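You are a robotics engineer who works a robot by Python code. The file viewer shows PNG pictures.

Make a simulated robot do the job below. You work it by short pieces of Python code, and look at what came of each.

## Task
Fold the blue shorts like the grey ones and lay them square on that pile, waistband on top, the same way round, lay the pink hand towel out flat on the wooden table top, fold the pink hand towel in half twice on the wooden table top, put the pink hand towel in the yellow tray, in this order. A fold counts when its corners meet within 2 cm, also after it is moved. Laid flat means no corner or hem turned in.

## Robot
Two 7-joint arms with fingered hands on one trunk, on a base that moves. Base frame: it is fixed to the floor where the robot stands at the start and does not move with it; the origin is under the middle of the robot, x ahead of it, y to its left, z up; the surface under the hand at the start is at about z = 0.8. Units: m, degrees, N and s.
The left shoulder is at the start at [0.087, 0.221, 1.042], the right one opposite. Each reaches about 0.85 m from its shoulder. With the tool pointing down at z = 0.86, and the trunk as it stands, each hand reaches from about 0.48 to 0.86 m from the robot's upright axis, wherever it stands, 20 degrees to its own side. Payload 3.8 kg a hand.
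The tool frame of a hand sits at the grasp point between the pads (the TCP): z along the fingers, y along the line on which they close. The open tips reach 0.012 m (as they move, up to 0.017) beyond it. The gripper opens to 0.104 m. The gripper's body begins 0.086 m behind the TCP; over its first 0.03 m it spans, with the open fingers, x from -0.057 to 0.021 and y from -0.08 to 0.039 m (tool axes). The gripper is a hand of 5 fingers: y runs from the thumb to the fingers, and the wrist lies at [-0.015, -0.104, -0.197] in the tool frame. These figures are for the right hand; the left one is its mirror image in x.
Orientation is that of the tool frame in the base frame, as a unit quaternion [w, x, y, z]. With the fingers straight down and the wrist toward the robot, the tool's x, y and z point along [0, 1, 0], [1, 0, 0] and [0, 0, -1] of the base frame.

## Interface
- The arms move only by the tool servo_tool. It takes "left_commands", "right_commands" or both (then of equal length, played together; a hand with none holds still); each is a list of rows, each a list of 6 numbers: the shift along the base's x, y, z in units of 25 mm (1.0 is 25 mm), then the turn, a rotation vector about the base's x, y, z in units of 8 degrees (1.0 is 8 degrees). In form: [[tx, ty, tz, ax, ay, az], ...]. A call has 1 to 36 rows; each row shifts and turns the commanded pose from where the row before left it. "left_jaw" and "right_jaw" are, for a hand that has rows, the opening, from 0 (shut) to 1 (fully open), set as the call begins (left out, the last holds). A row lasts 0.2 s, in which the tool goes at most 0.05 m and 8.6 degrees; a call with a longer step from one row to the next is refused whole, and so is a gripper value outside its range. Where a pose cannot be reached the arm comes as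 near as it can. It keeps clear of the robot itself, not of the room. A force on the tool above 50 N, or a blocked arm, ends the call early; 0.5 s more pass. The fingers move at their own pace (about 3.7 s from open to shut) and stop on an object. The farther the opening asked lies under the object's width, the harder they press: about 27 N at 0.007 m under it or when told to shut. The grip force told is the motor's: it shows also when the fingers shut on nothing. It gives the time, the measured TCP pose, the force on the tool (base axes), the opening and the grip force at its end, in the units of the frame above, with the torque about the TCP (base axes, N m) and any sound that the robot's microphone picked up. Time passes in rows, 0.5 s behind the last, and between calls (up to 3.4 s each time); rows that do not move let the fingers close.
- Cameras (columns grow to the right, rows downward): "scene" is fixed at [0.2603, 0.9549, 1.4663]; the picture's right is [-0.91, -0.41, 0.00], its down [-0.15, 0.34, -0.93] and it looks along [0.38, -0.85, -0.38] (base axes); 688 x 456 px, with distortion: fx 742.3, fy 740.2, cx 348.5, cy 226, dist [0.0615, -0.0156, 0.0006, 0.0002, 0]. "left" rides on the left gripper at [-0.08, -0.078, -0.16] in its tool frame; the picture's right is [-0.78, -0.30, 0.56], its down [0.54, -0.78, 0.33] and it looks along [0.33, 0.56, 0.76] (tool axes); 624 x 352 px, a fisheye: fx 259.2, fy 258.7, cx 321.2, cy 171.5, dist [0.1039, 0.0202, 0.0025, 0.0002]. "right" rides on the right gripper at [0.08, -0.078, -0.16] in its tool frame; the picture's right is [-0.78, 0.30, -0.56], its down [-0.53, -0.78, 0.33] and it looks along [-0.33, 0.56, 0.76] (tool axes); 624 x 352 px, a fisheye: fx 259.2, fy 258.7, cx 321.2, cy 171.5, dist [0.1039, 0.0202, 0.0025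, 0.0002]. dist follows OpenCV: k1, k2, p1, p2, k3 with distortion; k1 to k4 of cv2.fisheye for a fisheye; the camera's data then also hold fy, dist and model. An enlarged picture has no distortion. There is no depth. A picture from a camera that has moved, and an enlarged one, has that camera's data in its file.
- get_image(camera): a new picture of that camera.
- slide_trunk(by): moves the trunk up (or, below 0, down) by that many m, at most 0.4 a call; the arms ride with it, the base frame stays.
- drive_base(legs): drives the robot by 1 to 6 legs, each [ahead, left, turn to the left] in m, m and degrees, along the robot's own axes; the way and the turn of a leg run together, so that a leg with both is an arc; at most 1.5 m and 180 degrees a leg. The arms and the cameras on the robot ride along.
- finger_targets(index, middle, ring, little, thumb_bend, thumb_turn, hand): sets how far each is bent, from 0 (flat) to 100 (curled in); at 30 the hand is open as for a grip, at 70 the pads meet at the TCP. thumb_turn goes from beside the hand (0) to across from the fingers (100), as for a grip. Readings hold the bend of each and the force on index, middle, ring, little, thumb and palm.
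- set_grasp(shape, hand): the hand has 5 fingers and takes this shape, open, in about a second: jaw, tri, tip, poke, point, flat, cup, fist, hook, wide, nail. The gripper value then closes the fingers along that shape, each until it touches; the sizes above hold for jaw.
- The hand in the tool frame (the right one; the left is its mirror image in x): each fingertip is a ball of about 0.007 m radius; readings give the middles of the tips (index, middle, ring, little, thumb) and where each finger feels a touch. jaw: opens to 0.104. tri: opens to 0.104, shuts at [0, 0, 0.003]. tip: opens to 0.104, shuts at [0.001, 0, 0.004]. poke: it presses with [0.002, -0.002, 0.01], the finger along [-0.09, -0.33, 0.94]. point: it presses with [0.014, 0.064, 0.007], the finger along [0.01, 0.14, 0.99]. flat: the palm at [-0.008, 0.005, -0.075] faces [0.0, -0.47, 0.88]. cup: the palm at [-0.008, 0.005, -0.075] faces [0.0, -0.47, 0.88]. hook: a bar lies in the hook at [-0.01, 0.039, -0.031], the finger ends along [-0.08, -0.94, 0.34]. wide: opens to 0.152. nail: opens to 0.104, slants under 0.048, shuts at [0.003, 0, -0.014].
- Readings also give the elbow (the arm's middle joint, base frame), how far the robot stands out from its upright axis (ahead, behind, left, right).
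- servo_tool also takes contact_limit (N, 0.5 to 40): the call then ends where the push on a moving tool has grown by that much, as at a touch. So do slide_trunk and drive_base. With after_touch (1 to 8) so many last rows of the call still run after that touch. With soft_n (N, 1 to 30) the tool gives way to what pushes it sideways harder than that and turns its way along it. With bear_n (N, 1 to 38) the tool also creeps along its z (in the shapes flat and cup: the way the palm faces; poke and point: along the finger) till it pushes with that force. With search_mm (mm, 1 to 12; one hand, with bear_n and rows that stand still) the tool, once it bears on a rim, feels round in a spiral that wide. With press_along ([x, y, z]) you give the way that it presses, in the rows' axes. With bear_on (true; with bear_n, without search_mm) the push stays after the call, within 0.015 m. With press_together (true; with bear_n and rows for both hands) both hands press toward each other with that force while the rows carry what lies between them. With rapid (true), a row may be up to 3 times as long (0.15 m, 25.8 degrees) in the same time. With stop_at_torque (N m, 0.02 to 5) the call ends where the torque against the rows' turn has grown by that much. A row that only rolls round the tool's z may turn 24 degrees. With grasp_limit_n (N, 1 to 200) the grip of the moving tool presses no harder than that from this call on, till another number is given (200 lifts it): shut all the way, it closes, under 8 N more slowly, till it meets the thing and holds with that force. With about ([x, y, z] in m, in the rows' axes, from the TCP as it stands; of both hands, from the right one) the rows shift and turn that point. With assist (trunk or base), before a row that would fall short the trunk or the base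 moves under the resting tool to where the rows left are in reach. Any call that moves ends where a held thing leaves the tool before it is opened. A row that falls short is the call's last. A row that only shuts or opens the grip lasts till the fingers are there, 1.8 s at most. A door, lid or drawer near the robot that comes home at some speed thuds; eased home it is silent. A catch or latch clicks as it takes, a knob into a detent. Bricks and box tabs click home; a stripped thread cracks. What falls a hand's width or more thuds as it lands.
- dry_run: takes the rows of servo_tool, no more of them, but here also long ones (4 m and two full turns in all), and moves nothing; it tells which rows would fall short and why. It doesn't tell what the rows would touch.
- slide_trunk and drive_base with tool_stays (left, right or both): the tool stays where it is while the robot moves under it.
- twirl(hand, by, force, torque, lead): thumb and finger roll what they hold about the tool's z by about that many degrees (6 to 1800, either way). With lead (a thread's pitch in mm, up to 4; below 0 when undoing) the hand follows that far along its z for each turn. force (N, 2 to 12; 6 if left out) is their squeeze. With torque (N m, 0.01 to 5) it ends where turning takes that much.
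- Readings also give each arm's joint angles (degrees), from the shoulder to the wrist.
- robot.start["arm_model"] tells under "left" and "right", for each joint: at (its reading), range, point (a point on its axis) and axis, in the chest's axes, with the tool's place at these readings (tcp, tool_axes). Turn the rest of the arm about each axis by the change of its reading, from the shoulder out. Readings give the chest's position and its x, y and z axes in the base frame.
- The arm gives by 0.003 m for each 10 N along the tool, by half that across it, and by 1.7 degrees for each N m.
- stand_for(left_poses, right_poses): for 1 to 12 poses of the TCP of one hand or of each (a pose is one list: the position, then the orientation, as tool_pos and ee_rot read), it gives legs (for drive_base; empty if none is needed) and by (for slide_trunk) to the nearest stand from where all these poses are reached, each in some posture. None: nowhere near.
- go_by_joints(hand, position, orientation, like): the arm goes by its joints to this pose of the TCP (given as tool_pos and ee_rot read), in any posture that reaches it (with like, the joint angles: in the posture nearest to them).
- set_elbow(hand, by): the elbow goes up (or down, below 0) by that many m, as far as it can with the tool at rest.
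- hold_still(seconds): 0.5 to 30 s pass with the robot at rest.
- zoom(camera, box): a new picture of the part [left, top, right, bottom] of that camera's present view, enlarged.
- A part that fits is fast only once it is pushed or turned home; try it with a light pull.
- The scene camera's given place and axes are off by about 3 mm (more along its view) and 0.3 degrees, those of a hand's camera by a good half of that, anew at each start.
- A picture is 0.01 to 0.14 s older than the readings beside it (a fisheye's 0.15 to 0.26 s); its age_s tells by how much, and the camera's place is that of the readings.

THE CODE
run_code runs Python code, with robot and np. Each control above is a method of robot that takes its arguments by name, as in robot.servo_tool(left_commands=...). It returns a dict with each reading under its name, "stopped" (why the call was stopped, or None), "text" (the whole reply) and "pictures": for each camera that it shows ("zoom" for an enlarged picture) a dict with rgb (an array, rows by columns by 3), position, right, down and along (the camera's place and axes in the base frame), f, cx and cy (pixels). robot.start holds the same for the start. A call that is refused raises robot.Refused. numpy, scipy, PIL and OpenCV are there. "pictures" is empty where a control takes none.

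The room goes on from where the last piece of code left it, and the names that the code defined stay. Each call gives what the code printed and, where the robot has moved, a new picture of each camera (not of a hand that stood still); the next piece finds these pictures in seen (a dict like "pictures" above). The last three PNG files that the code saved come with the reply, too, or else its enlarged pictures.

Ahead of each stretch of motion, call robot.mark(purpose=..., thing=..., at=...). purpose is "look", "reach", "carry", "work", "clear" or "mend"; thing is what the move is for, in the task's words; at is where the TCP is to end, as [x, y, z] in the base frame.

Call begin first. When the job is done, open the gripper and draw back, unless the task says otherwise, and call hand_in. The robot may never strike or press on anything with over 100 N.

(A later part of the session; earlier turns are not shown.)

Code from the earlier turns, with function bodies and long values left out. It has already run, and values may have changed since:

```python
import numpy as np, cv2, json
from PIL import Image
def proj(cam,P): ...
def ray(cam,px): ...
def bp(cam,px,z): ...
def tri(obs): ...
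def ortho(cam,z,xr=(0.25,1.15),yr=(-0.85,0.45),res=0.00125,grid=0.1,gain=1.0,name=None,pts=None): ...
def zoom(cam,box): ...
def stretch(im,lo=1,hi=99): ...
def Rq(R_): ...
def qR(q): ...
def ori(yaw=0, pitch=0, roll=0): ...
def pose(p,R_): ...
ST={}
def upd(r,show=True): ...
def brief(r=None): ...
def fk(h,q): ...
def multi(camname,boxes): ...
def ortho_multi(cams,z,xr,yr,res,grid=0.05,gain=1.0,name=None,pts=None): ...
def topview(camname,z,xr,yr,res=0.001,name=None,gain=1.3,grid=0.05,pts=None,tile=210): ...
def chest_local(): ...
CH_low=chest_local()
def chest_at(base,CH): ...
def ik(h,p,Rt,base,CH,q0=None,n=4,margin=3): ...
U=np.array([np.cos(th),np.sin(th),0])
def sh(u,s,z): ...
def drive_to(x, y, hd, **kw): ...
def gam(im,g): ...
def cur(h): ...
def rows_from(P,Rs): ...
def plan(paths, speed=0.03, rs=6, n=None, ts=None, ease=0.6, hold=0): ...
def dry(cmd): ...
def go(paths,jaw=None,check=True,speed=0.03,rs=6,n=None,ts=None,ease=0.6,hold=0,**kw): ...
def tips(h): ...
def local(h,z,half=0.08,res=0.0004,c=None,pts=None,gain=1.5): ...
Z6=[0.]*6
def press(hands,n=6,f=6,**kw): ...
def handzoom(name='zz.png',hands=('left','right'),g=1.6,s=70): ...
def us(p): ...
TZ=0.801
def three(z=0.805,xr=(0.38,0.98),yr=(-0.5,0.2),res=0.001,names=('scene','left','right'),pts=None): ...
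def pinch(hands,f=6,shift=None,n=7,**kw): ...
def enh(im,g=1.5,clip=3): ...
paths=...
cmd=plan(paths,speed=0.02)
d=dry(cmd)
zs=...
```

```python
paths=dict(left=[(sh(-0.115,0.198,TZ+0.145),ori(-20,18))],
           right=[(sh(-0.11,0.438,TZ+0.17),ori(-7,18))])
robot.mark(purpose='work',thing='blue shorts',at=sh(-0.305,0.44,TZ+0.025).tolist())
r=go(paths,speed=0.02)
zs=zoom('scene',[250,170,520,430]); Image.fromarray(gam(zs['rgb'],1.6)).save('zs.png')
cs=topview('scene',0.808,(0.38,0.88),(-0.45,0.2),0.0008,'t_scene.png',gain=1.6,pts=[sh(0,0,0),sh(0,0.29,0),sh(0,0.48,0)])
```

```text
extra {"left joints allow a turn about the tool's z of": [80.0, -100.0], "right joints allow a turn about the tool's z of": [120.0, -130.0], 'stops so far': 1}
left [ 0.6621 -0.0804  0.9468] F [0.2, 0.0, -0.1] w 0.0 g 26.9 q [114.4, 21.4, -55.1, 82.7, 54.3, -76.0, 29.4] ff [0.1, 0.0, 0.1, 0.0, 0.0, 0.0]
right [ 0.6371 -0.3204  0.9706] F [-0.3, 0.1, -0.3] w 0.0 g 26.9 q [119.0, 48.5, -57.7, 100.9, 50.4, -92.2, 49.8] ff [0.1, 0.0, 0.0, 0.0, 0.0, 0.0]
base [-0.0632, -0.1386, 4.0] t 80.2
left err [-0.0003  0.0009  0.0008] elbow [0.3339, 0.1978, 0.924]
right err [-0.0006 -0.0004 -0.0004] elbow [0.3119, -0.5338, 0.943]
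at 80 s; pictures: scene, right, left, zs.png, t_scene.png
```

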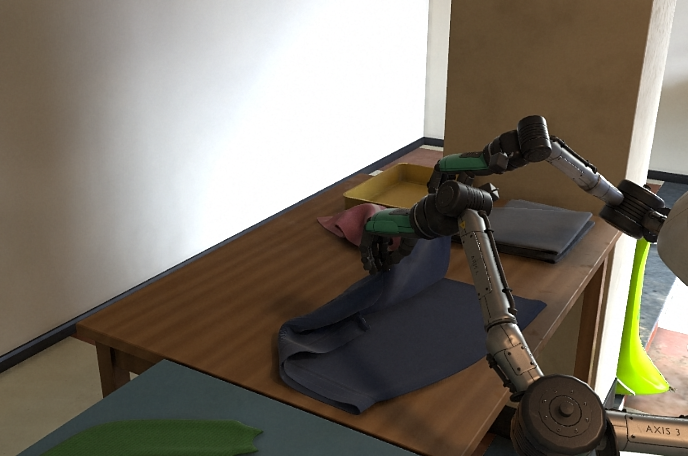

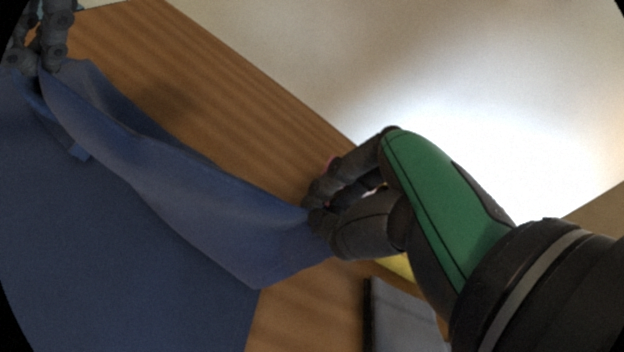

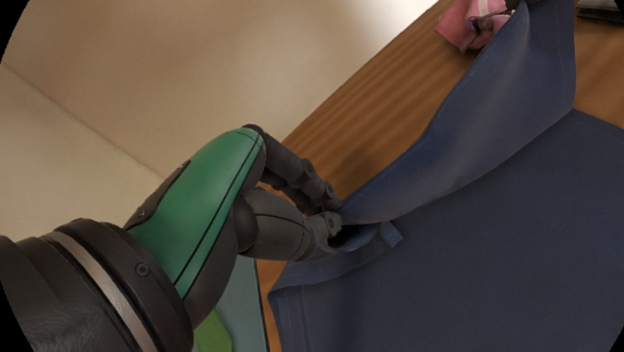

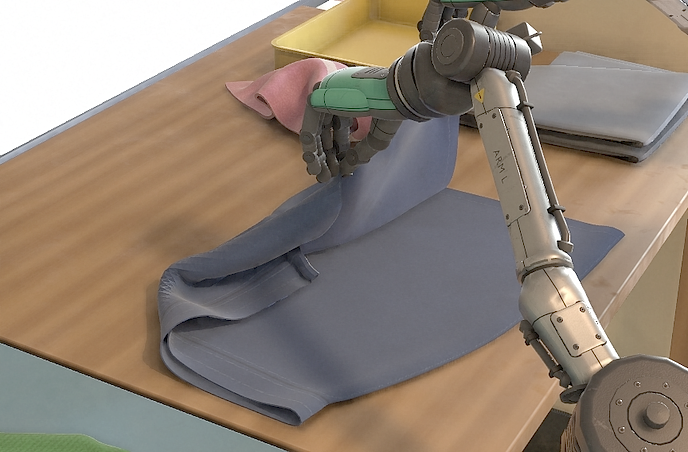

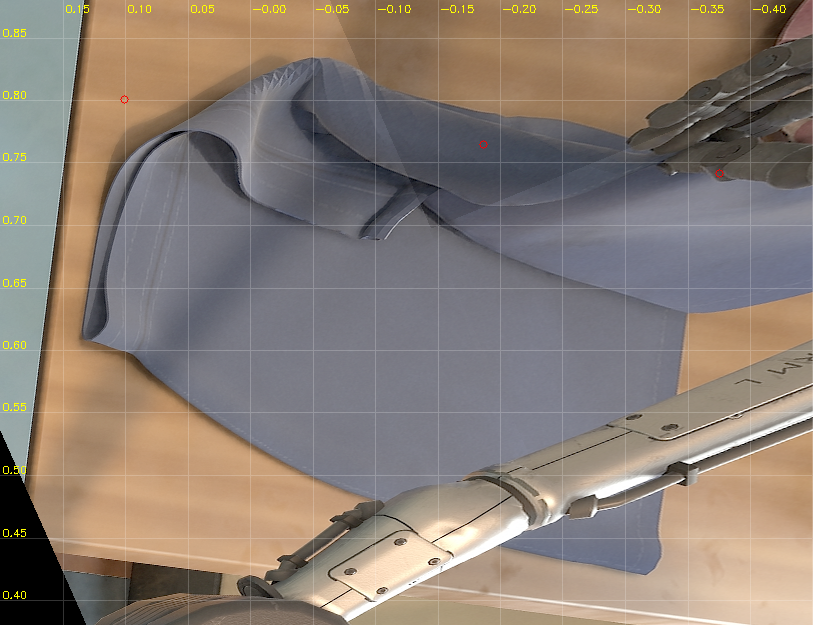

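```python
paths=dict(left=[(sh(-0.075,0.198,TZ+0.2),ori(-18,25))],right=[(sh(-0.07,0.435,TZ+0.245),ori(-7,22))])
robot.mark(purpose='mend',thing='blue shorts',at=sh(0.205,0.198,TZ+0.04).tolist())
r=go(paths,speed=0.025)
b0=ST['robot x, y, heading']
r=drive_to(b0[0]+0.16*U[0],b0[1]+0.16*U[1],b0[2])
print(us(cur('left')[0]),us(cur('right')[0]))
paths=dict(left=[(sh(0.205,0.198,TZ+0.05),ori(-16,35))],right=[(sh(0.21,0.432,TZ+0.105),ori(-7,25))])
cmd=plan(paths,speed=0.022); d=dry(cmd)
if 'every row is in reach' in d['text']:
    r=go(paths,speed=0.022)
zs=zoom('scene',[170,170,470,430]); Image.fromarray(gam(zs['rgb'],1.6)).save('zs.png')
cs=topview('scene',0.808,(0.45,1.1),(-0.45,0.2),0.0009,'t_scene.png',gain=1.6,pts=[sh(0,0,0),sh(0,0.29,0),sh(0,0.48,0)])
```

```text
extra {"left joints allow a turn about the tool's z of": [60.0, -80.0], "right joints allow a turn about the tool's z of": [90.0, -90.0], 'stops so far': 1}
left [ 0.7028 -0.0867  1.0011] F [0.2, -0.2, -0.2] w 0.0 g 26.9 q [119.1, 15.8, -54.1, 71.6, 50.5, -70.1, 26.7] ff [0.1, 0.0, 0.1, 0.1, 0.0, 0.1]
right [ 0.6783 -0.3217  1.0463] F [-0.2, 0.0, -0.5] w 0.0 g 27.2 q [127.2, 39.6, -57.7, 83.7, 48.6, -89.7, 41.4] ff [0.0, 0.0, 0.1, 0.1, 0.1, 0.0]
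base [-0.0632, -0.1386, 4.0] t 81.9
left err [ 0.0007 -0.0005  0.0001] elbow [0.3408, 0.17, 0.9499]
right err [0.0005 0.0003 0.0003] elbow [0.3309, -0.4972, 0.9791]
extra {'stops so far': 1}
left [ 0.8636 -0.1096  1.0001] F [-0.1, -0.4, -0.2] w 0.0 g 26.6 q [119.0, 15.9, -54.1, 71.7, 50.4, -70.1, 26.7] ff [0.0, 0.0, 0.0, 0.1, 0.0, 0.0]
right [ 0.8385 -0.3449  1.0458] F [-0.1, -0.1, -0.5] w 0.0 g 27.5 q [127.1, 39.7, -57.7, 83.9, 48.5, -89.7, 41.5] ff [0.1, 0.0, 0.0, 0.1, 0.1, 0.0]
base [0.0999, -0.1547, 3.6] t 84.5
[0.0882 0.2012] [0.0923 0.4378]
DRY every row is in reach
left fingertips at the last pose, as now bent (base frame): [[0.987, -0.13, 0.851], [0.988, -0.114, 0.849], [0.987, -0.094, 0.849], [0.986, -0.079, 0.862], [0.978, -0.122, 0.847]]
right fingertips at the last pose, as now bent (base frame): [[0.967, -0.346, 0.906], [0.962, -0.366, 0.906], [0.953, -0.381, 0.906], [0.948, -0.396, 0.918], [0.956, -0.353, 0.907]]
extra {"left joints allow a turn about the tool's z of": [10.0, -60.0], "right joints allow a turn about the tool's z of": [70.0, -70.0], 'stops so far': 1}
left [ 0.9793 -0.1211  0.8508] F [0.1, -0.1, 0.2] w 0.0 g 27.3 q [105.9, 6.7, -58.5, 50.2, 34.1, -37.7, 28.0] ff [0.0, 0.0, 0.0, 0.0, 0.0, 0.0]
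right [ 0.9557 -0.3535  0.9066] F [-0.6, 0.1, -0.1] w 0.0 g 27.0 q [114.1, 35.0, -63.5, 69.1, 38.1, -65.0, 42.8] ff [0.1, 0.0, 0.0, 0.1, 0.0, 0.0]
base [0.0999, -0.1547, 3.6] t 87.2
left err [-0.0007 -0.0003 -0.0002] elbow [0.5101, 0.101, 0.8799]
right err [-0.0003  0.0001  0.0006] elbow [0.5109, -0.497, 0.9209]
at 87 s; pictures: scene, right, left, zs.png, t_scene.png
```

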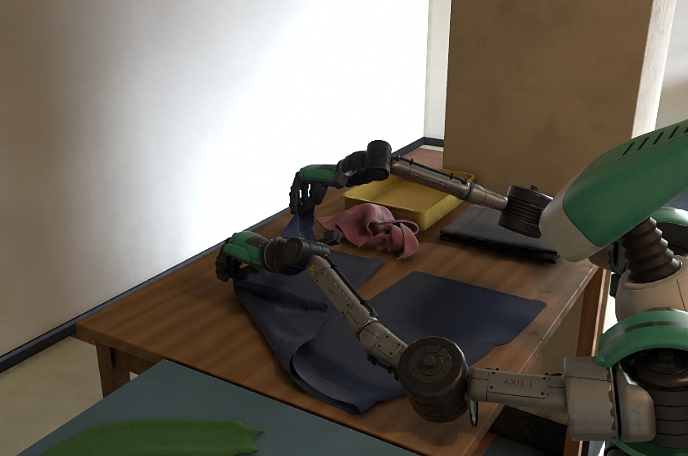

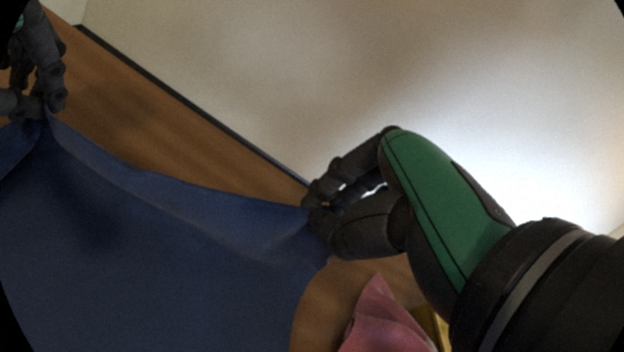

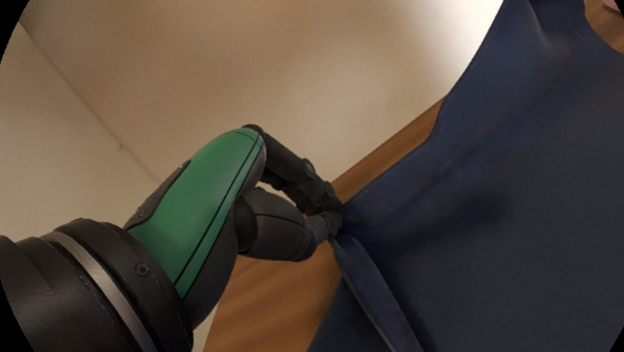

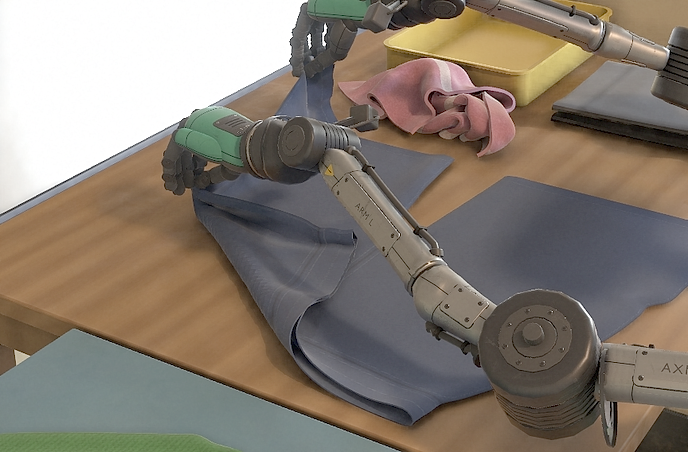

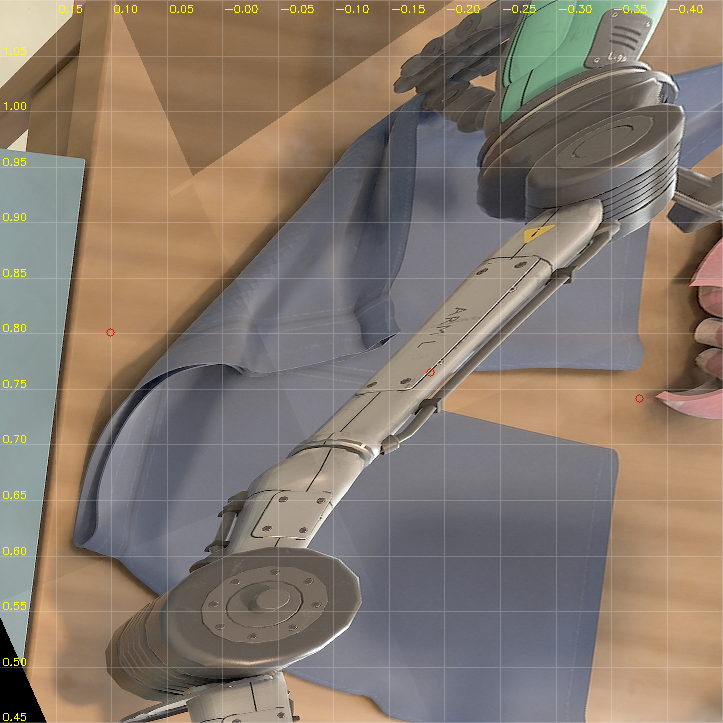

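```python
pl=cur('left')[0]
r=go(dict(left=[(pl+[0.012,0,0.0],None)]),jaw=dict(left=0.33),n=3,hold=2)
robot.mark(purpose='mend',thing='blue shorts',at=[0.79,-0.12,0.89])
r=go(dict(left=[(pl+[0.0,0,0.06],ori(-18,22)),([0.80,-0.10,0.90],ori(-35,0))]),speed=0.03)
zs=zoom('scene',[220,250,420,400]); Image.fromarray(gam(zs['rgb'],1.6)).save('zs.png')
cl=topview('left',0.815,(0.65,1.05),(-0.3,0.15),0.0006,'t_left.png',gain=1.7)
cr=topview('right',0.815,(0.65,1.05),(-0.3,0.15),0.0006,'t_right.png',gain=1.7)
```

```text
extra {'left_mean force': [0.48, 0.31, 0.17], 'right_mean force': [-0.55, -0.02, -0.29], "left joints allow a turn about the tool's z of": [10.0, -50.0], 'stops so far': 1}
left [ 0.9916 -0.1209  0.8516] F [0.4, 0.4, 0.0] w 0.0327 g 0.0 q [107.7, 3.5, -58.2, 42.9, 36.8, -34.9, 24.1] ff [0.0, 0.0, 0.0, 0.0, 0.0, 0.0]
right [ 0.9557 -0.3534  0.9065] F [-0.6, 0.0, -0.3] w 0.0 g 26.8 q [114.1, 35.0, -63.5, 69.2, 38.1, -65.0, 42.8] ff [0.0, 0.1, 0.0, 0.1, 0.1, 0.0]
base [0.0999, -0.1547, 3.6] t 88.4
left err [0.0003 0.0002 0.0008] elbow [0.5121, 0.0852, 0.889]
extra {'left hand out of reach, approached as far as the arm can': 'row 4 (row 4: the arm is stretched; short by 0.007 m and 4.0 degrees)', "left joints allow a turn about the tool's z of": [0.0, -20.0], 'stops so far': 1}
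left [ 0.9797 -0.121   0.904 ] F [0.3, 0.0, 0.2] w 0.0327 g 0.0 q [125.7, -11.1, -57.9, 9.3, 64.2, -42.9, -2.9] ff [0.1, 0.0, 0.0, 0.1, 0.1, 0.0]
right [ 0.9562 -0.3534  0.9054] F [-0.3, 0.0, 0.0] w 0.0 g 26.9 q [114.0, 35.0, -63.5, 69.1, 38.0, -65.0, 42.8] ff [0.0, 0.1, 0.0, 0.1, 0.0, 0.1]
base [0.0999, -0.1546, 3.6] t 89.7
left err [ 0.1797 -0.021   0.004 ] elbow [0.5, 0.011, 0.9789]
at 90 s; pictures: scene, left, zs.png, t_left.png, t_right.png
```

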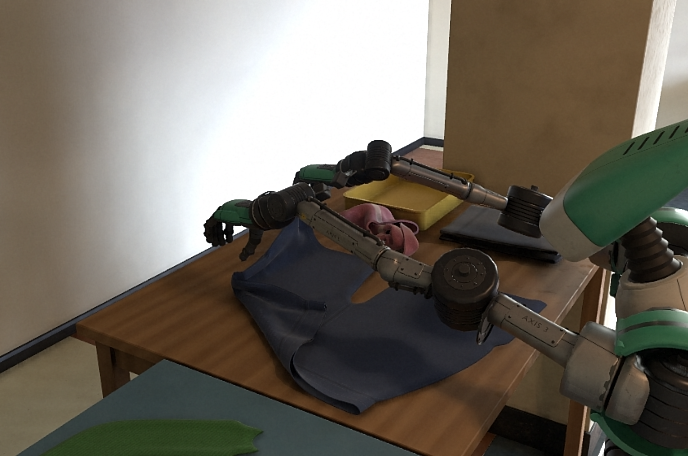

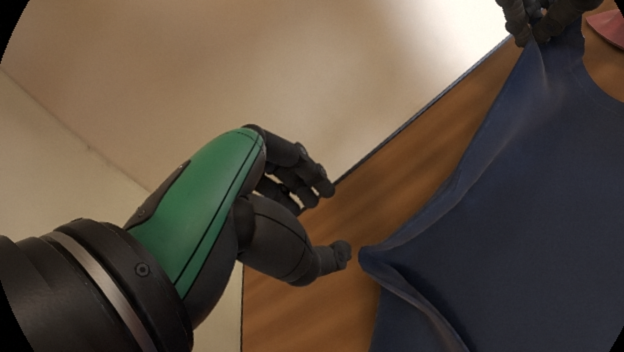

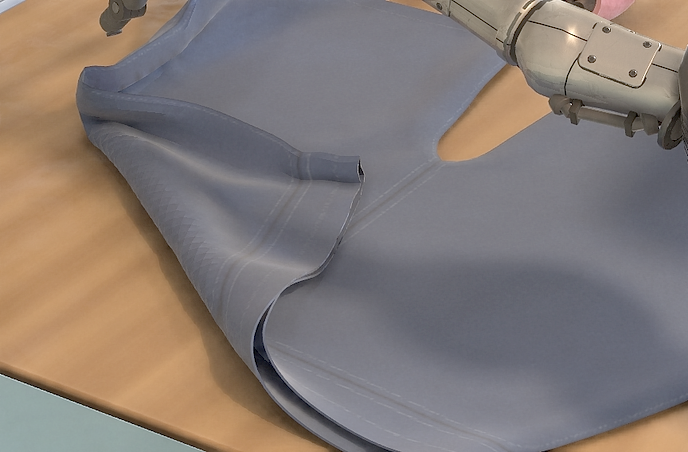

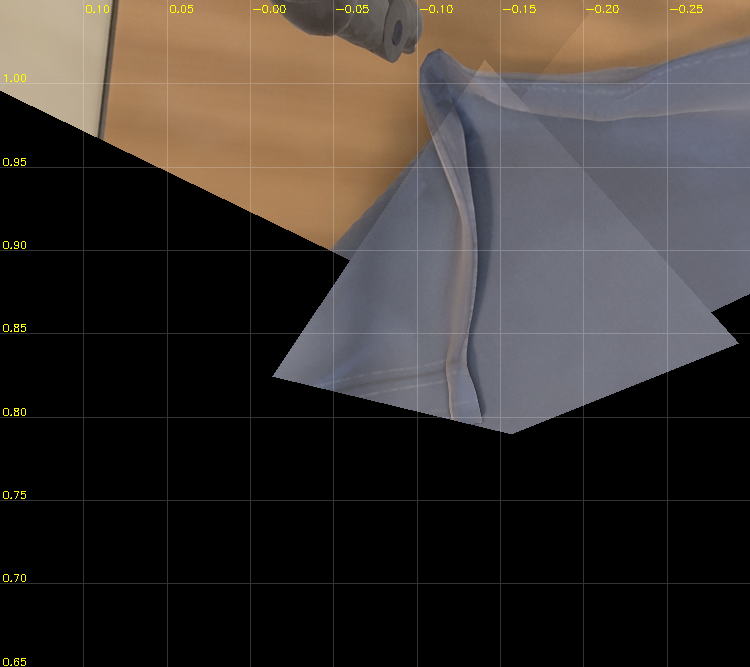

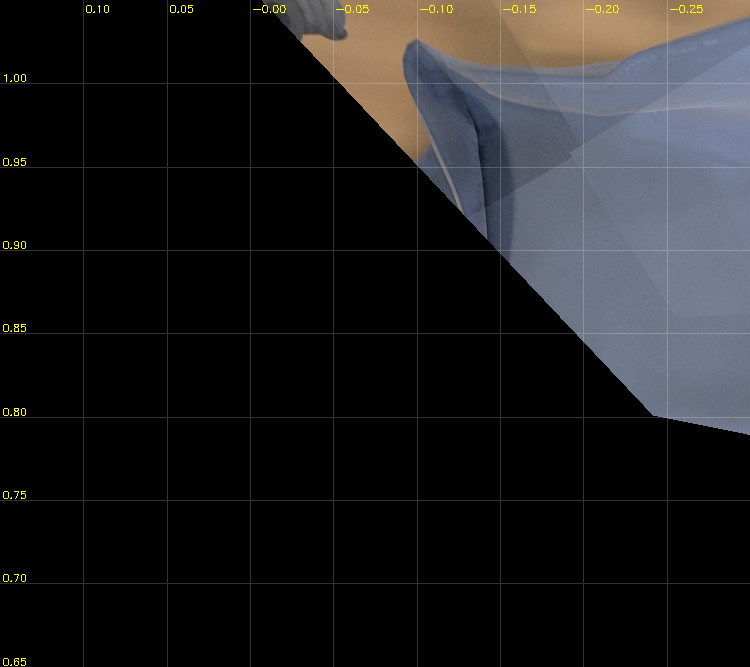

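```python
print('apex by scene',[bp(zs,(360,158),z).round(4) for z in (0.82,0.83,0.84)],'base',bp(zs,(362,183),0.81).round(4), [bp(zs,(302,153),z).round(4) for z in (0.82,0.83)])
g=np.array([0.812,-0.13,0.86])
for yaw,roll in((45,0),(60,0),(60,-12),(60,12),(75,-12),(75,12),(90,-15),(90,15)):
    Rt=ori(yaw,0,roll); w=g+Rt@np.array([0.015,-0.104,-0.197])
    e=ik('left',g,Rt,ST['robot x, y, heading'],CH_low,ST['left_joint angles'],n=2)
    print(yaw,roll,w.round(3),round(e[0],4),e[1].round(),e[2].round(3))
```

```text
apex by scene [array([ 0.7905, -0.1371,  0.82  ]), array([ 0.7823, -0.1202,  0.83  ]), array([ 0.7741, -0.1033,  0.84  ])] base [ 0.7838 -0.1255  0.81  ] [array([ 0.8258, -0.1285,  0.82  ]), array([ 0.8171, -0.1118,  0.83  ])]
45 0 [ 0.728 -0.193  1.057] 0.0 [ 133.   -6.  -91.   47.   67. -100.   88.] [0.498 0.035 0.997]
60 0 [ 0.747 -0.213  1.057] 0.0 [ 133.  -18.  -93.   25.   67. -105.   92.] [ 0.484 -0.027  0.989]
60 -12 [ 0.712 -0.192  1.05 ] 0.0 [ 133.   -2.  -91.   55.   66. -102.  112.] [0.5   0.054 0.997]
60 12 [ 0.783 -0.233  1.056] 0.026 [ 132.  -20.  -90.   22.   62. -109.   84.] [ 0.482 -0.035  0.983]
75 -12 [ 0.731 -0.216  1.05 ] 0.0 [ 136.  -12.  -99.   38.   73. -106.  118.] [0.49  0.002 1.001]
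75 12 [ 0.81  -0.237  1.056] 0.0437 [ 133.  -20.  -96.   20.   71. -112.   97.] [ 0.481 -0.035  0.986]
90 -15 [ 0.747 -0.234  1.046] 0.0052 [ 131.  -20.  -90.   25.   61. -112.  126.] [ 0.482 -0.035  0.981]
90 15 [ 0.848 -0.234  1.054] 0.067 [ 138.  -20. -120.   20.  103. -112.  109.] [ 0.48  -0.032  0.996]
at 90 s; pictures: none, as the robot has not moved
```

```python
pr=cur('right')[0]
g=np.array([0.807,-0.128,0.852])
paths=dict(left=[([0.89,-0.11,0.91],ori(15,18,-4)),(g,ori(62,0,-10))],right=[(pr,ori(15,25)),(pr,ori(30,25))])
cmd=plan(paths,speed=0.025); d=dry(cmd)
if 'every row is in reach' in d['text']:
    r=go(paths,speed=0.025)
    i1,c1=local('left',0.82,res=0.0003); Image.fromarray(i1).save('loc.png')
    handzoom(hands=('left',),s=80)
    zs=zoom('scene',[250,240,400,340]); Image.fromarray(gam(zs['rgb'],1.6)).save('zs.png')
```

```text
DRY every row is in reach
left fingertips at the last pose, as now bent (base frame): [[0.824, -0.11, 0.85], [0.81, -0.101, 0.847], [0.795, -0.093, 0.847], [0.781, -0.084, 0.858], [0.796, -0.15, 0.85]]
right fingertips at the last pose, as now bent (base frame): [[0.96, -0.34, 0.906], [0.968, -0.36, 0.906], [0.97, -0.377, 0.906], [0.975, -0.392, 0.918], [0.956, -0.353, 0.907]]
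extra {"left joints allow a turn about the tool's z of": [170.0, -20.0], "right joints allow a turn about the tool's z of": [100.0, -20.0], 'stops so far': 1}
left [ 0.8066 -0.1275  0.8537] F [0.2, 0.0, 0.4] w 0.0327 g 0.1 q [123.3, -3.1, -75.9, 55.3, 47.9, -110.7, 107.7] ff [0.1, 0.0, 0.0, 0.1, 0.0, 0.0]
right [ 0.9557 -0.3532  0.9067] F [-0.3, -0.2, 0.1] w 0.0 g 26.8 q [111.1, 35.4, -50.9, 53.2, 80.6, -55.3, -18.0] ff [0.0, 0.0, 0.0, 0.0, 0.0, 0.0]
base [0.0999, -0.1547, 3.6] t 93.5
left err [-0.0004  0.0005  0.0017] elbow [0.5091, 0.0469, 0.9601]
right err [-0.0005  0.0002  0.0013] elbow [0.5079, -0.5022, 0.914]
at 94 s; pictures: scene, right, left, loc.png, zz.png, zs.png
```

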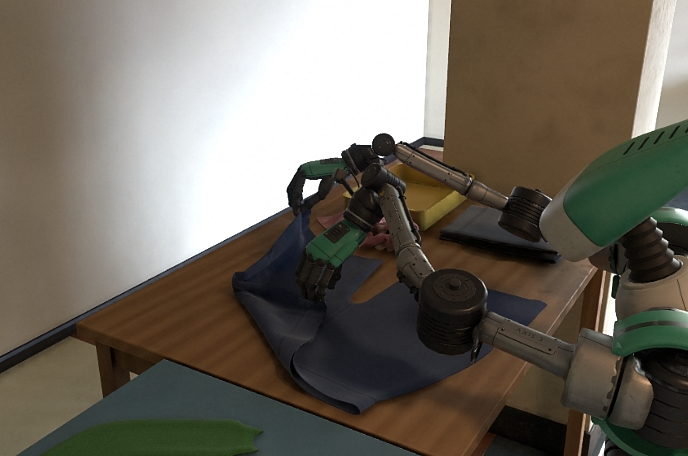

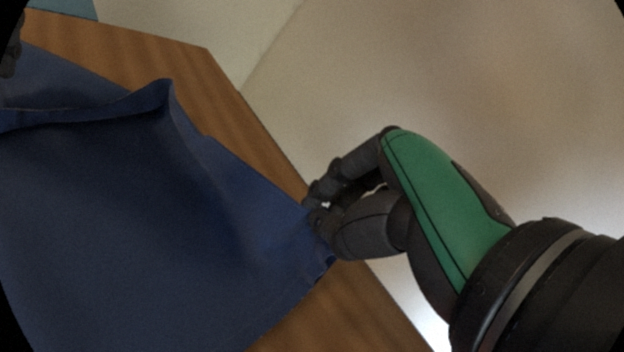

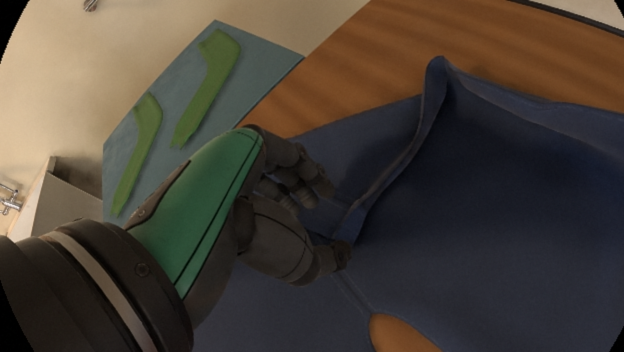

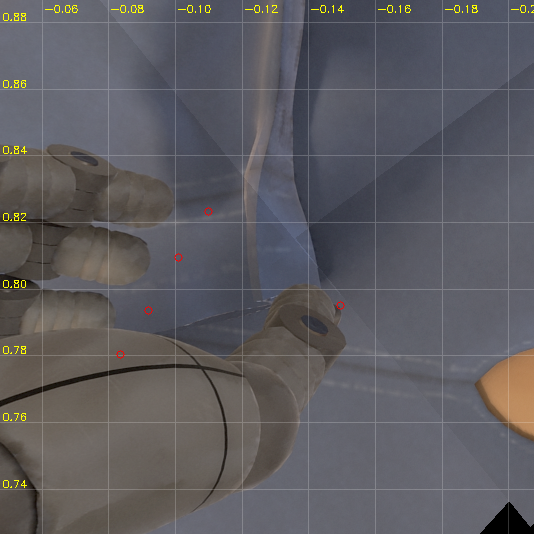

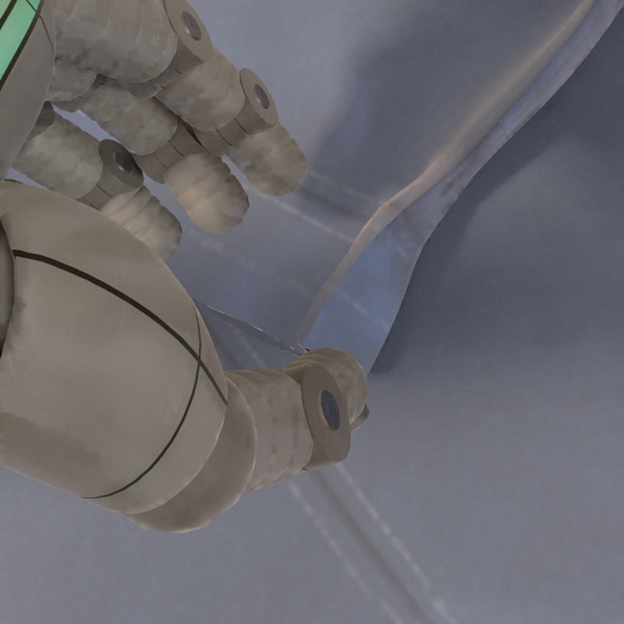

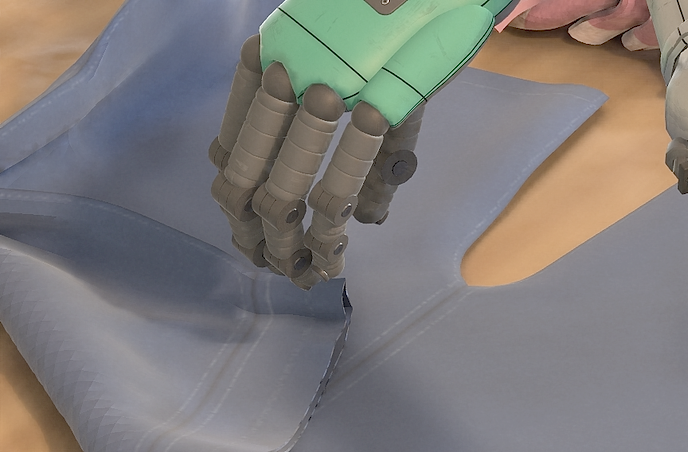

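```python
g=np.array([0.815,-0.131,0.8175])
r=go(dict(left=[(g+[0,0,0.022],None),(g,None)]),n=6,contact_limit=2.5)
r=upd(robot.servo_tool(left_commands=[Z6]*6,left_jaw=0.0))
handzoom('z1.png',hands=('left',),s=80)
p=cur('left')[0]
r=go(dict(left=[(p+[0,0.012,0.035],None)]),n=4)
handzoom(hands=('left',),s=80)
zs=zoom('scene',[250,240,400,340]); Image.fromarray(gam(zs['rgb'],1.6)).save('zs.png')
```

```text
STOPPED: stopped in row 6 (left hand): the force on the tool changed by as much as was asked; the commanded pose now lies on the row's line, as far along as the tool got
extra {"left joints allow a turn about the tool's z of": [160.0, -20.0], 'stops so far': 1, 'stopped in row 6 (left hand)': "the force on the tool changed by as much as was asked; the commanded pose now lies on the row's line, as far along as the tool got"}
left [ 0.8151 -0.131   0.8182] F [0.9, 0.1, 2.6] w 0.0336 g 0.1 q [125.7, -3.1, -88.2, 54.3, 58.4, -103.2, 112.5] ff [0.0, 0.0, 0.0, 0.0, 0.1, 0.1]
right [ 0.9555 -0.3534  0.9065] F [-0.6, -0.2, 0.0] w 0.0 g 26.9 q [110.8, 35.3, -50.9, 53.1, 80.7, -55.2, -18.1] ff [0.1, 0.0, 0.0, 0.1, 0.1, 0.0]
base [0.0999, -0.1547, 3.6] t 96.6
left err [0.0001 0.     0.0007] elbow [0.5079, 0.0469, 0.9679]
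extra {'left_mean force': [0.5, 0.66, 2.86], 'right_mean force': [-0.52, -0.19, 0.06], "left joints allow a turn about the tool's z of": [160.0, -20.0], 'stops so far': 1}
left [ 0.8148 -0.1311  0.8185] F [-0.1, 0.0, 2.1] w 0.0 g 26.2 q [125.7, -3.0, -88.1, 54.3, 58.5, -103.3, 112.5] ff [0.0, 0.1, 0.0, 0.0, 0.0, 0.0]
right [ 0.9554 -0.3535  0.9068] F [-0.5, -0.1, 0.1] w 0.0 g 27.2 q [110.8, 35.3, -50.9, 53.1, 80.7, -55.2, -18.1] ff [0.0, 0.1, 0.1, 0.0, 0.1, 0.1]
base [0.0999, -0.1547, 3.6] t 99.5
extra {"left joints allow a turn about the tool's z of": [160.0, -20.0], 'stops so far': 1}
left [ 0.8152 -0.1193  0.8519] F [-0.1, -0.2, -0.1] w 0.0 g 27.1 q [129.6, -1.9, -89.5, 53.6, 62.4, -103.5, 110.4] ff [0.0, 0.0, 0.0, 0.1, 0.1, 0.0]
right [ 0.9556 -0.3534  0.9059] F [-0.7, 0.2, -0.1] w 0.0 g 27.5 q [110.3, 35.2, -51.0, 52.8, 80.8, -54.8, -18.4] ff [0.1, 0.1, 0.0, 0.0, 0.0, 0.1]
base [0.0999, -0.1547, 3.6] t 100.8
left err [ 0.0004 -0.0002 -0.0016] elbow [0.503, 0.0518, 0.9921]
at 101 s; pictures: scene, left, z1.png, zz.png, zs.png
```

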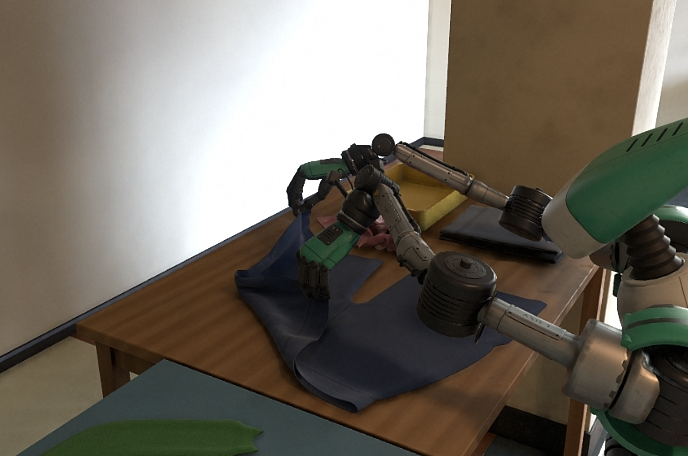

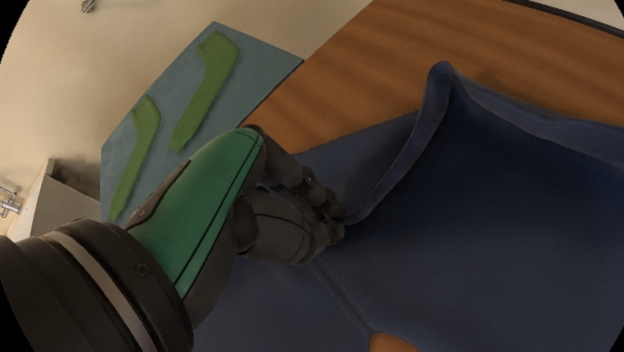

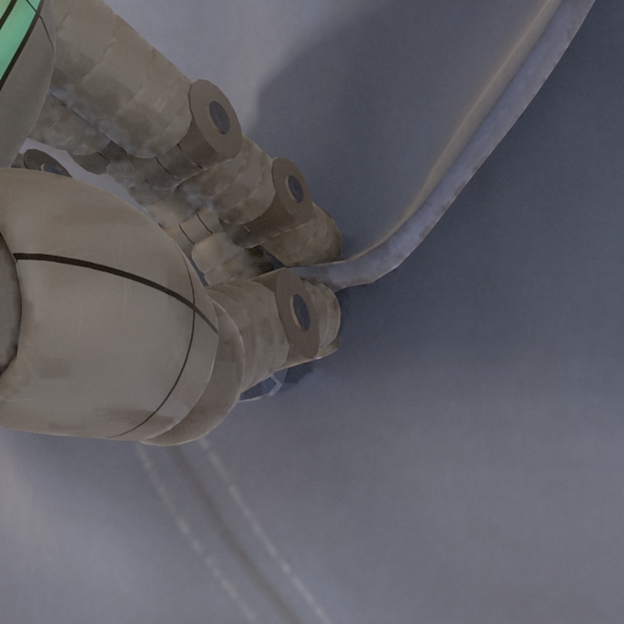

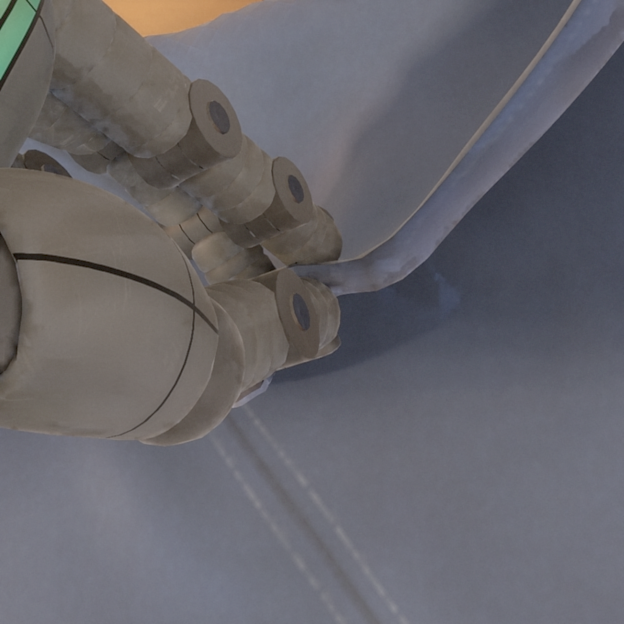

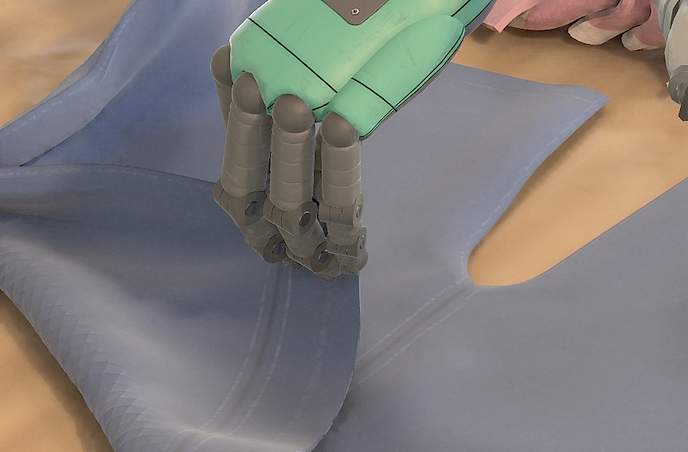

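```python
print(us(cur('left')[0]),us(cur('right')[0]))
paths=dict(left=[(sh(0.055,0.125,TZ+0.125),ori(35,5,-5)),(sh(0.115,0.022,TZ+0.125),ori(-7,10))],
           right=[(sh(0.195,0.435,TZ+0.165),ori(15,25)),(sh(0.155,0.432,TZ+0.266),ori(-7,22))])
cmd=plan(paths,speed=0.022); d=dry(cmd)
if 'every row is in reach' in d['text']:
    robot.mark(purpose='work',thing='blue shorts',at=paths['right'][-1][0].tolist())
    r=go(paths,speed=0.022)
    zs=zoom('scene',[170,100,470,430]); Image.fromarray(gam(zs['rgb'],1.6)).save('zs.png')
    handzoom(s=120)
```

```text
[0.0413 0.2169] [0.2096 0.4318]
DRY every row is in reach
left fingertips at the last pose, as now bent (base frame): [[0.916, 0.057, 0.922], [0.917, 0.074, 0.923], [0.915, 0.092, 0.926], [0.917, 0.108, 0.939], [0.904, 0.066, 0.921]]
right fingertips at the last pose, as now bent (base frame): [[0.911, -0.339, 1.067], [0.908, -0.36, 1.066], [0.899, -0.375, 1.067], [0.894, -0.389, 1.08], [0.901, -0.348, 1.067]]
extra {"left joints allow a turn about the tool's z of": [30.0, -60.0], "right joints allow a turn about the tool's z of": [50.0, -60.0], 'stops so far': 1}
left [0.9124 0.0646 0.9265] F [0.0, -1.1, -0.3] w 0.0 g 26.5 q [129.9, 24.5, -77.5, 49.7, 75.1, -66.2, 16.1] ff [0.0, 0.1, 0.0, 0.1, 0.1, 0.0]
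right [ 0.9012 -0.3468  1.0675] F [-0.7, 0.8, -1.3] w 0.0 g 27.6 q [134.1, 29.1, -62.1, 60.1, 48.5, -81.2, 32.9] ff [0.0, 0.0, 0.1, 0.0, 0.1, 0.1]
base [0.0999, -0.1547, 3.6] t 104.9
left err [ 0.     -0.0004  0.0005] elbow [0.4841, 0.186, 0.984]
right err [-0.0002  0.      0.0005] elbow [0.5069, -0.47, 1.0079]
at 105 s; pictures: scene, right, left, zs.png, zz.png
```

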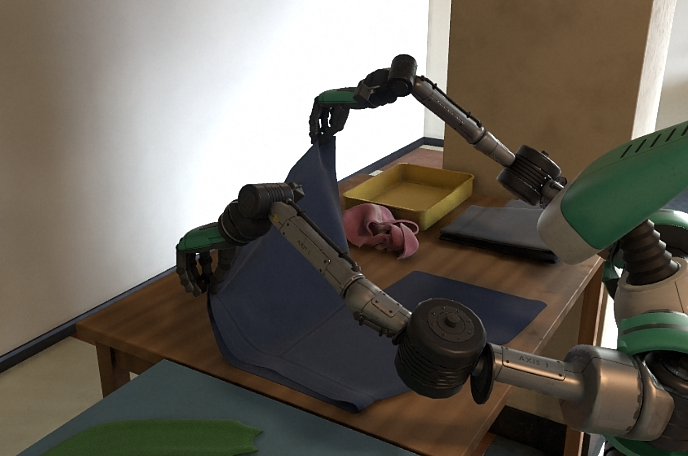

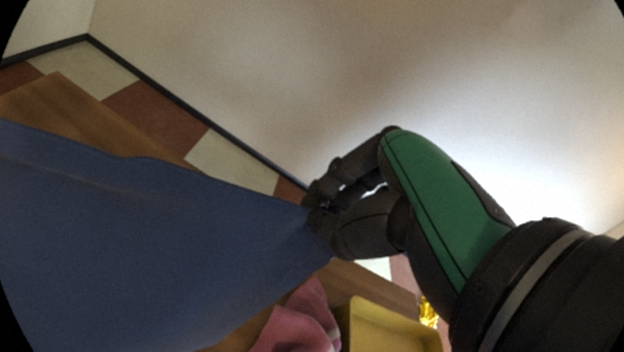

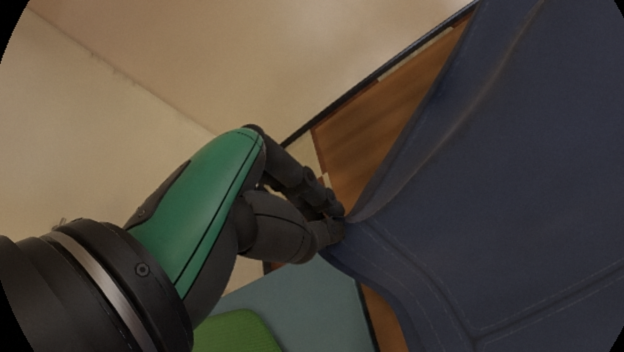

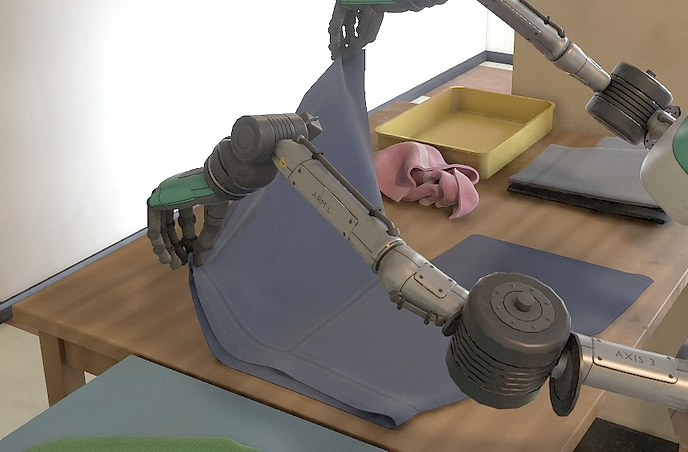

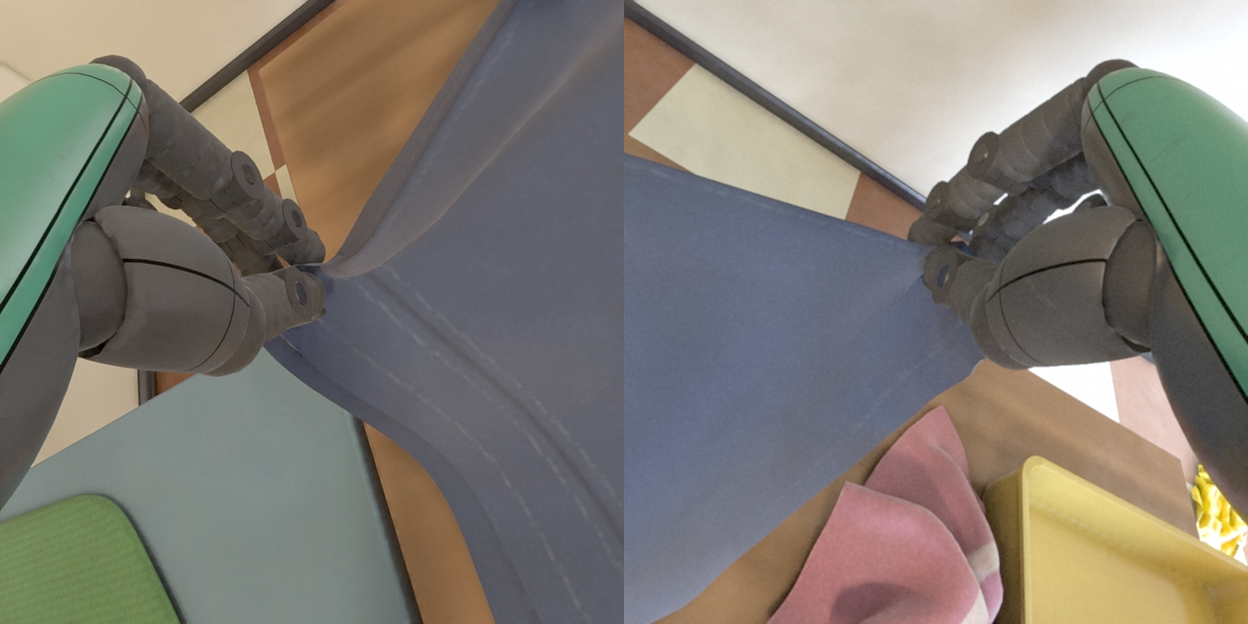

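```python
b0=ST['robot x, y, heading']
robot.mark(purpose='work',thing='blue shorts',at=sh(-0.27,0.44,TZ+0.03).tolist())
r=drive_to(b0[0]-0.158*U[0],b0[1]-0.158*U[1],b0[2])
print(us(cur('left')[0]),us(cur('right')[0]))
zs=zoom('scene',[230,130,500,430]); Image.fromarray(gam(zs['rgb'],1.6)).save('zs0.png')
paths=dict(left=[(sh(-0.075,0.022,TZ+0.085),ori(-7,15)),(sh(-0.125,0.022,TZ+0.043),ori(-7,15)),(sh(-0.15,0.022,TZ+0.035),ori(-7,15))],
           right=[(sh(-0.10,0.436,TZ+0.18),ori(-7,20)),(sh(-0.225,0.44,TZ+0.055),ori(-7,10)),(sh(-0.27,0.44,TZ+0.033),ori(-7,3))])
cmd=plan(paths,speed=0.022); d=dry(cmd)
if 'every row is in reach' in d['text']:
    r=go(paths,speed=0.022)
    zs=zoom('scene',[240,240,560,430]); Image.fromarray(gam(zs['rgb'],1.5)).save('zs.png')
    cs=topview('scene',0.808,(0.38,0.88),(-0.45,0.2),0.0008,'t_scene.png',gain=1.6,pts=[sh(0,0,0),sh(0,0.29,0),sh(0,0.48,0)])
```

```text
extra {'stops so far': 1}
left [0.7583 0.084  0.9256] F [-0.4, -0.9, 0.0] w 0.0 g 27.0 q [129.9, 24.5, -77.5, 49.7, 75.1, -66.2, 16.1] ff [0.0, 0.0, 0.1, 0.0, 0.0, 0.1]
right [ 0.7468 -0.3272  1.0672] F [-0.5, 0.3, -1.2] w 0.0 g 27.0 q [134.1, 29.1, -62.0, 60.1, 48.6, -81.2, 33.0] ff [0.0, 0.0, 0.0, 0.1, 0.0, 0.0]
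base [-0.0552, -0.1332, 3.4] t 107.2
[-0.0403  0.0221] [-0.0009  0.4316]
DRY every row is in reach
left fingertips at the last pose, as now bent (base frame): [[0.654, 0.09, 0.832], [0.654, 0.107, 0.833], [0.651, 0.124, 0.836], [0.652, 0.14, 0.848], [0.641, 0.097, 0.83]]
right fingertips at the last pose, as now bent (base frame): [[0.489, -0.294, 0.829], [0.484, -0.315, 0.83], [0.476, -0.33, 0.833], [0.475, -0.345, 0.846], [0.478, -0.302, 0.834]]
extra {"left joints allow a turn about the tool's z of": [120.0, -150.0], "right joints allow a turn about the tool's z of": [110.0, -230.0], 'stops so far': 1}
left [0.6485 0.0977 0.8366] F [0.1, -1.2, 0.2] w 0.0 g 26.6 q [120.0, 54.8, -80.0, 100.6, 62.2, -60.4, 41.2] ff [0.0, 0.1, 0.1, 0.0, 0.0, 0.0]
right [ 0.4788 -0.3021  0.834 ] F [0.3, 0.2, -0.1] w 0.0 g 27.3 q [108.7, 64.6, -58.2, 134.6, 65.1, -100.5, 71.5] ff [0.0, 0.0, 0.0, 0.0, 0.0, 0.0]
base [-0.0552, -0.1332, 3.4] t 112.5
left err [-0.0009 -0.      0.0006] elbow [0.2449, 0.3272, 0.9301]
right err [ 0.0001  0.0002 -0.    ] elbow [0.258, -0.591, 0.9079]
at 113 s; pictures: scene, right, left, zs0.png, zs.png, t_scene.png
```

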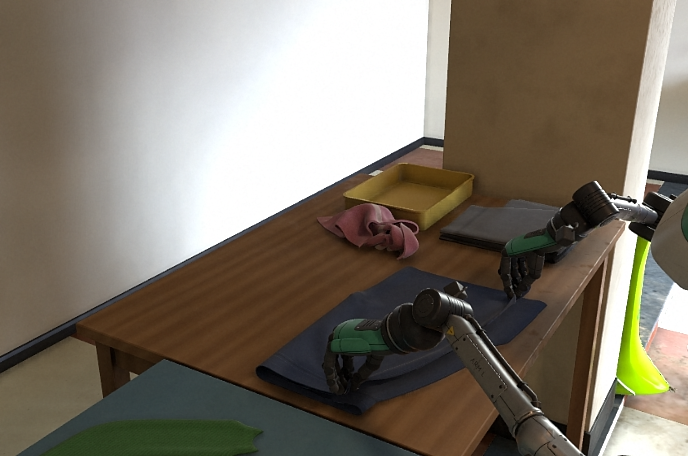

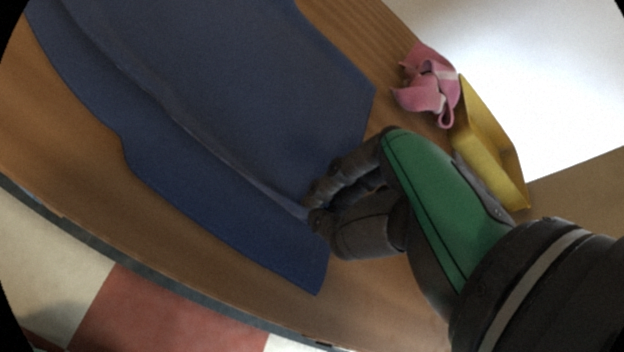

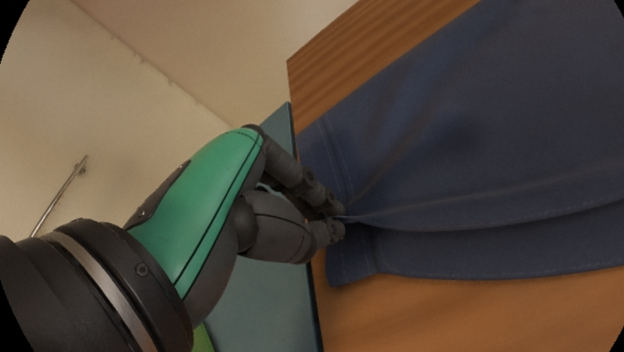

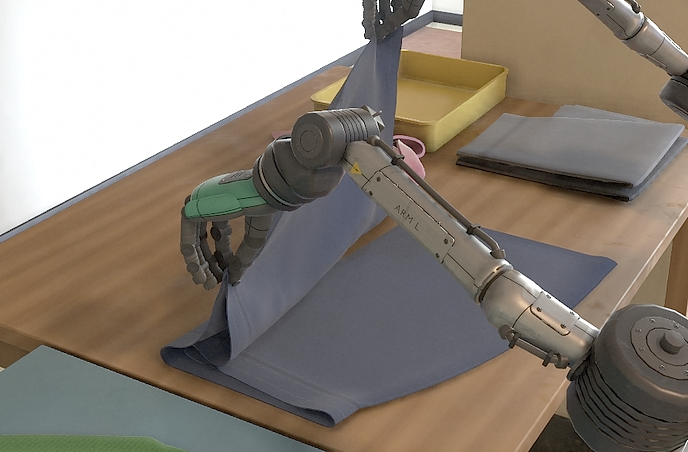

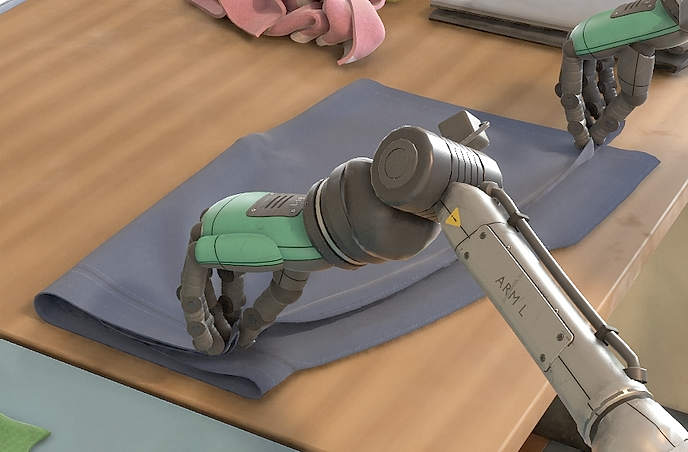

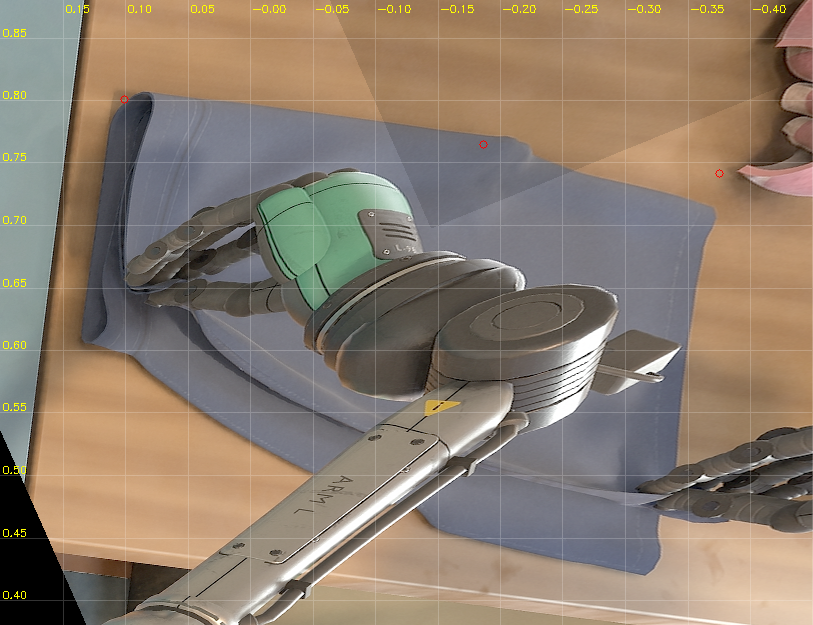

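```python
i1,c1=local('left',0.808,res=0.0003); i2,c2=local('right',0.808,res=0.0003)
Image.fromarray(np.hstack([i1,i2])).save('loc.png')
cr=topview('right',0.808,(0.38,0.88),(-0.45,0.2),0.0008,'t_right.png',gain=1.6,pts=[sh(0,0,0),sh(0,0.29,0),sh(0,0.48,0)])
handzoom(s=90)
```

```text
at 113 s; pictures: loc.png, t_right.png, zz.png
```

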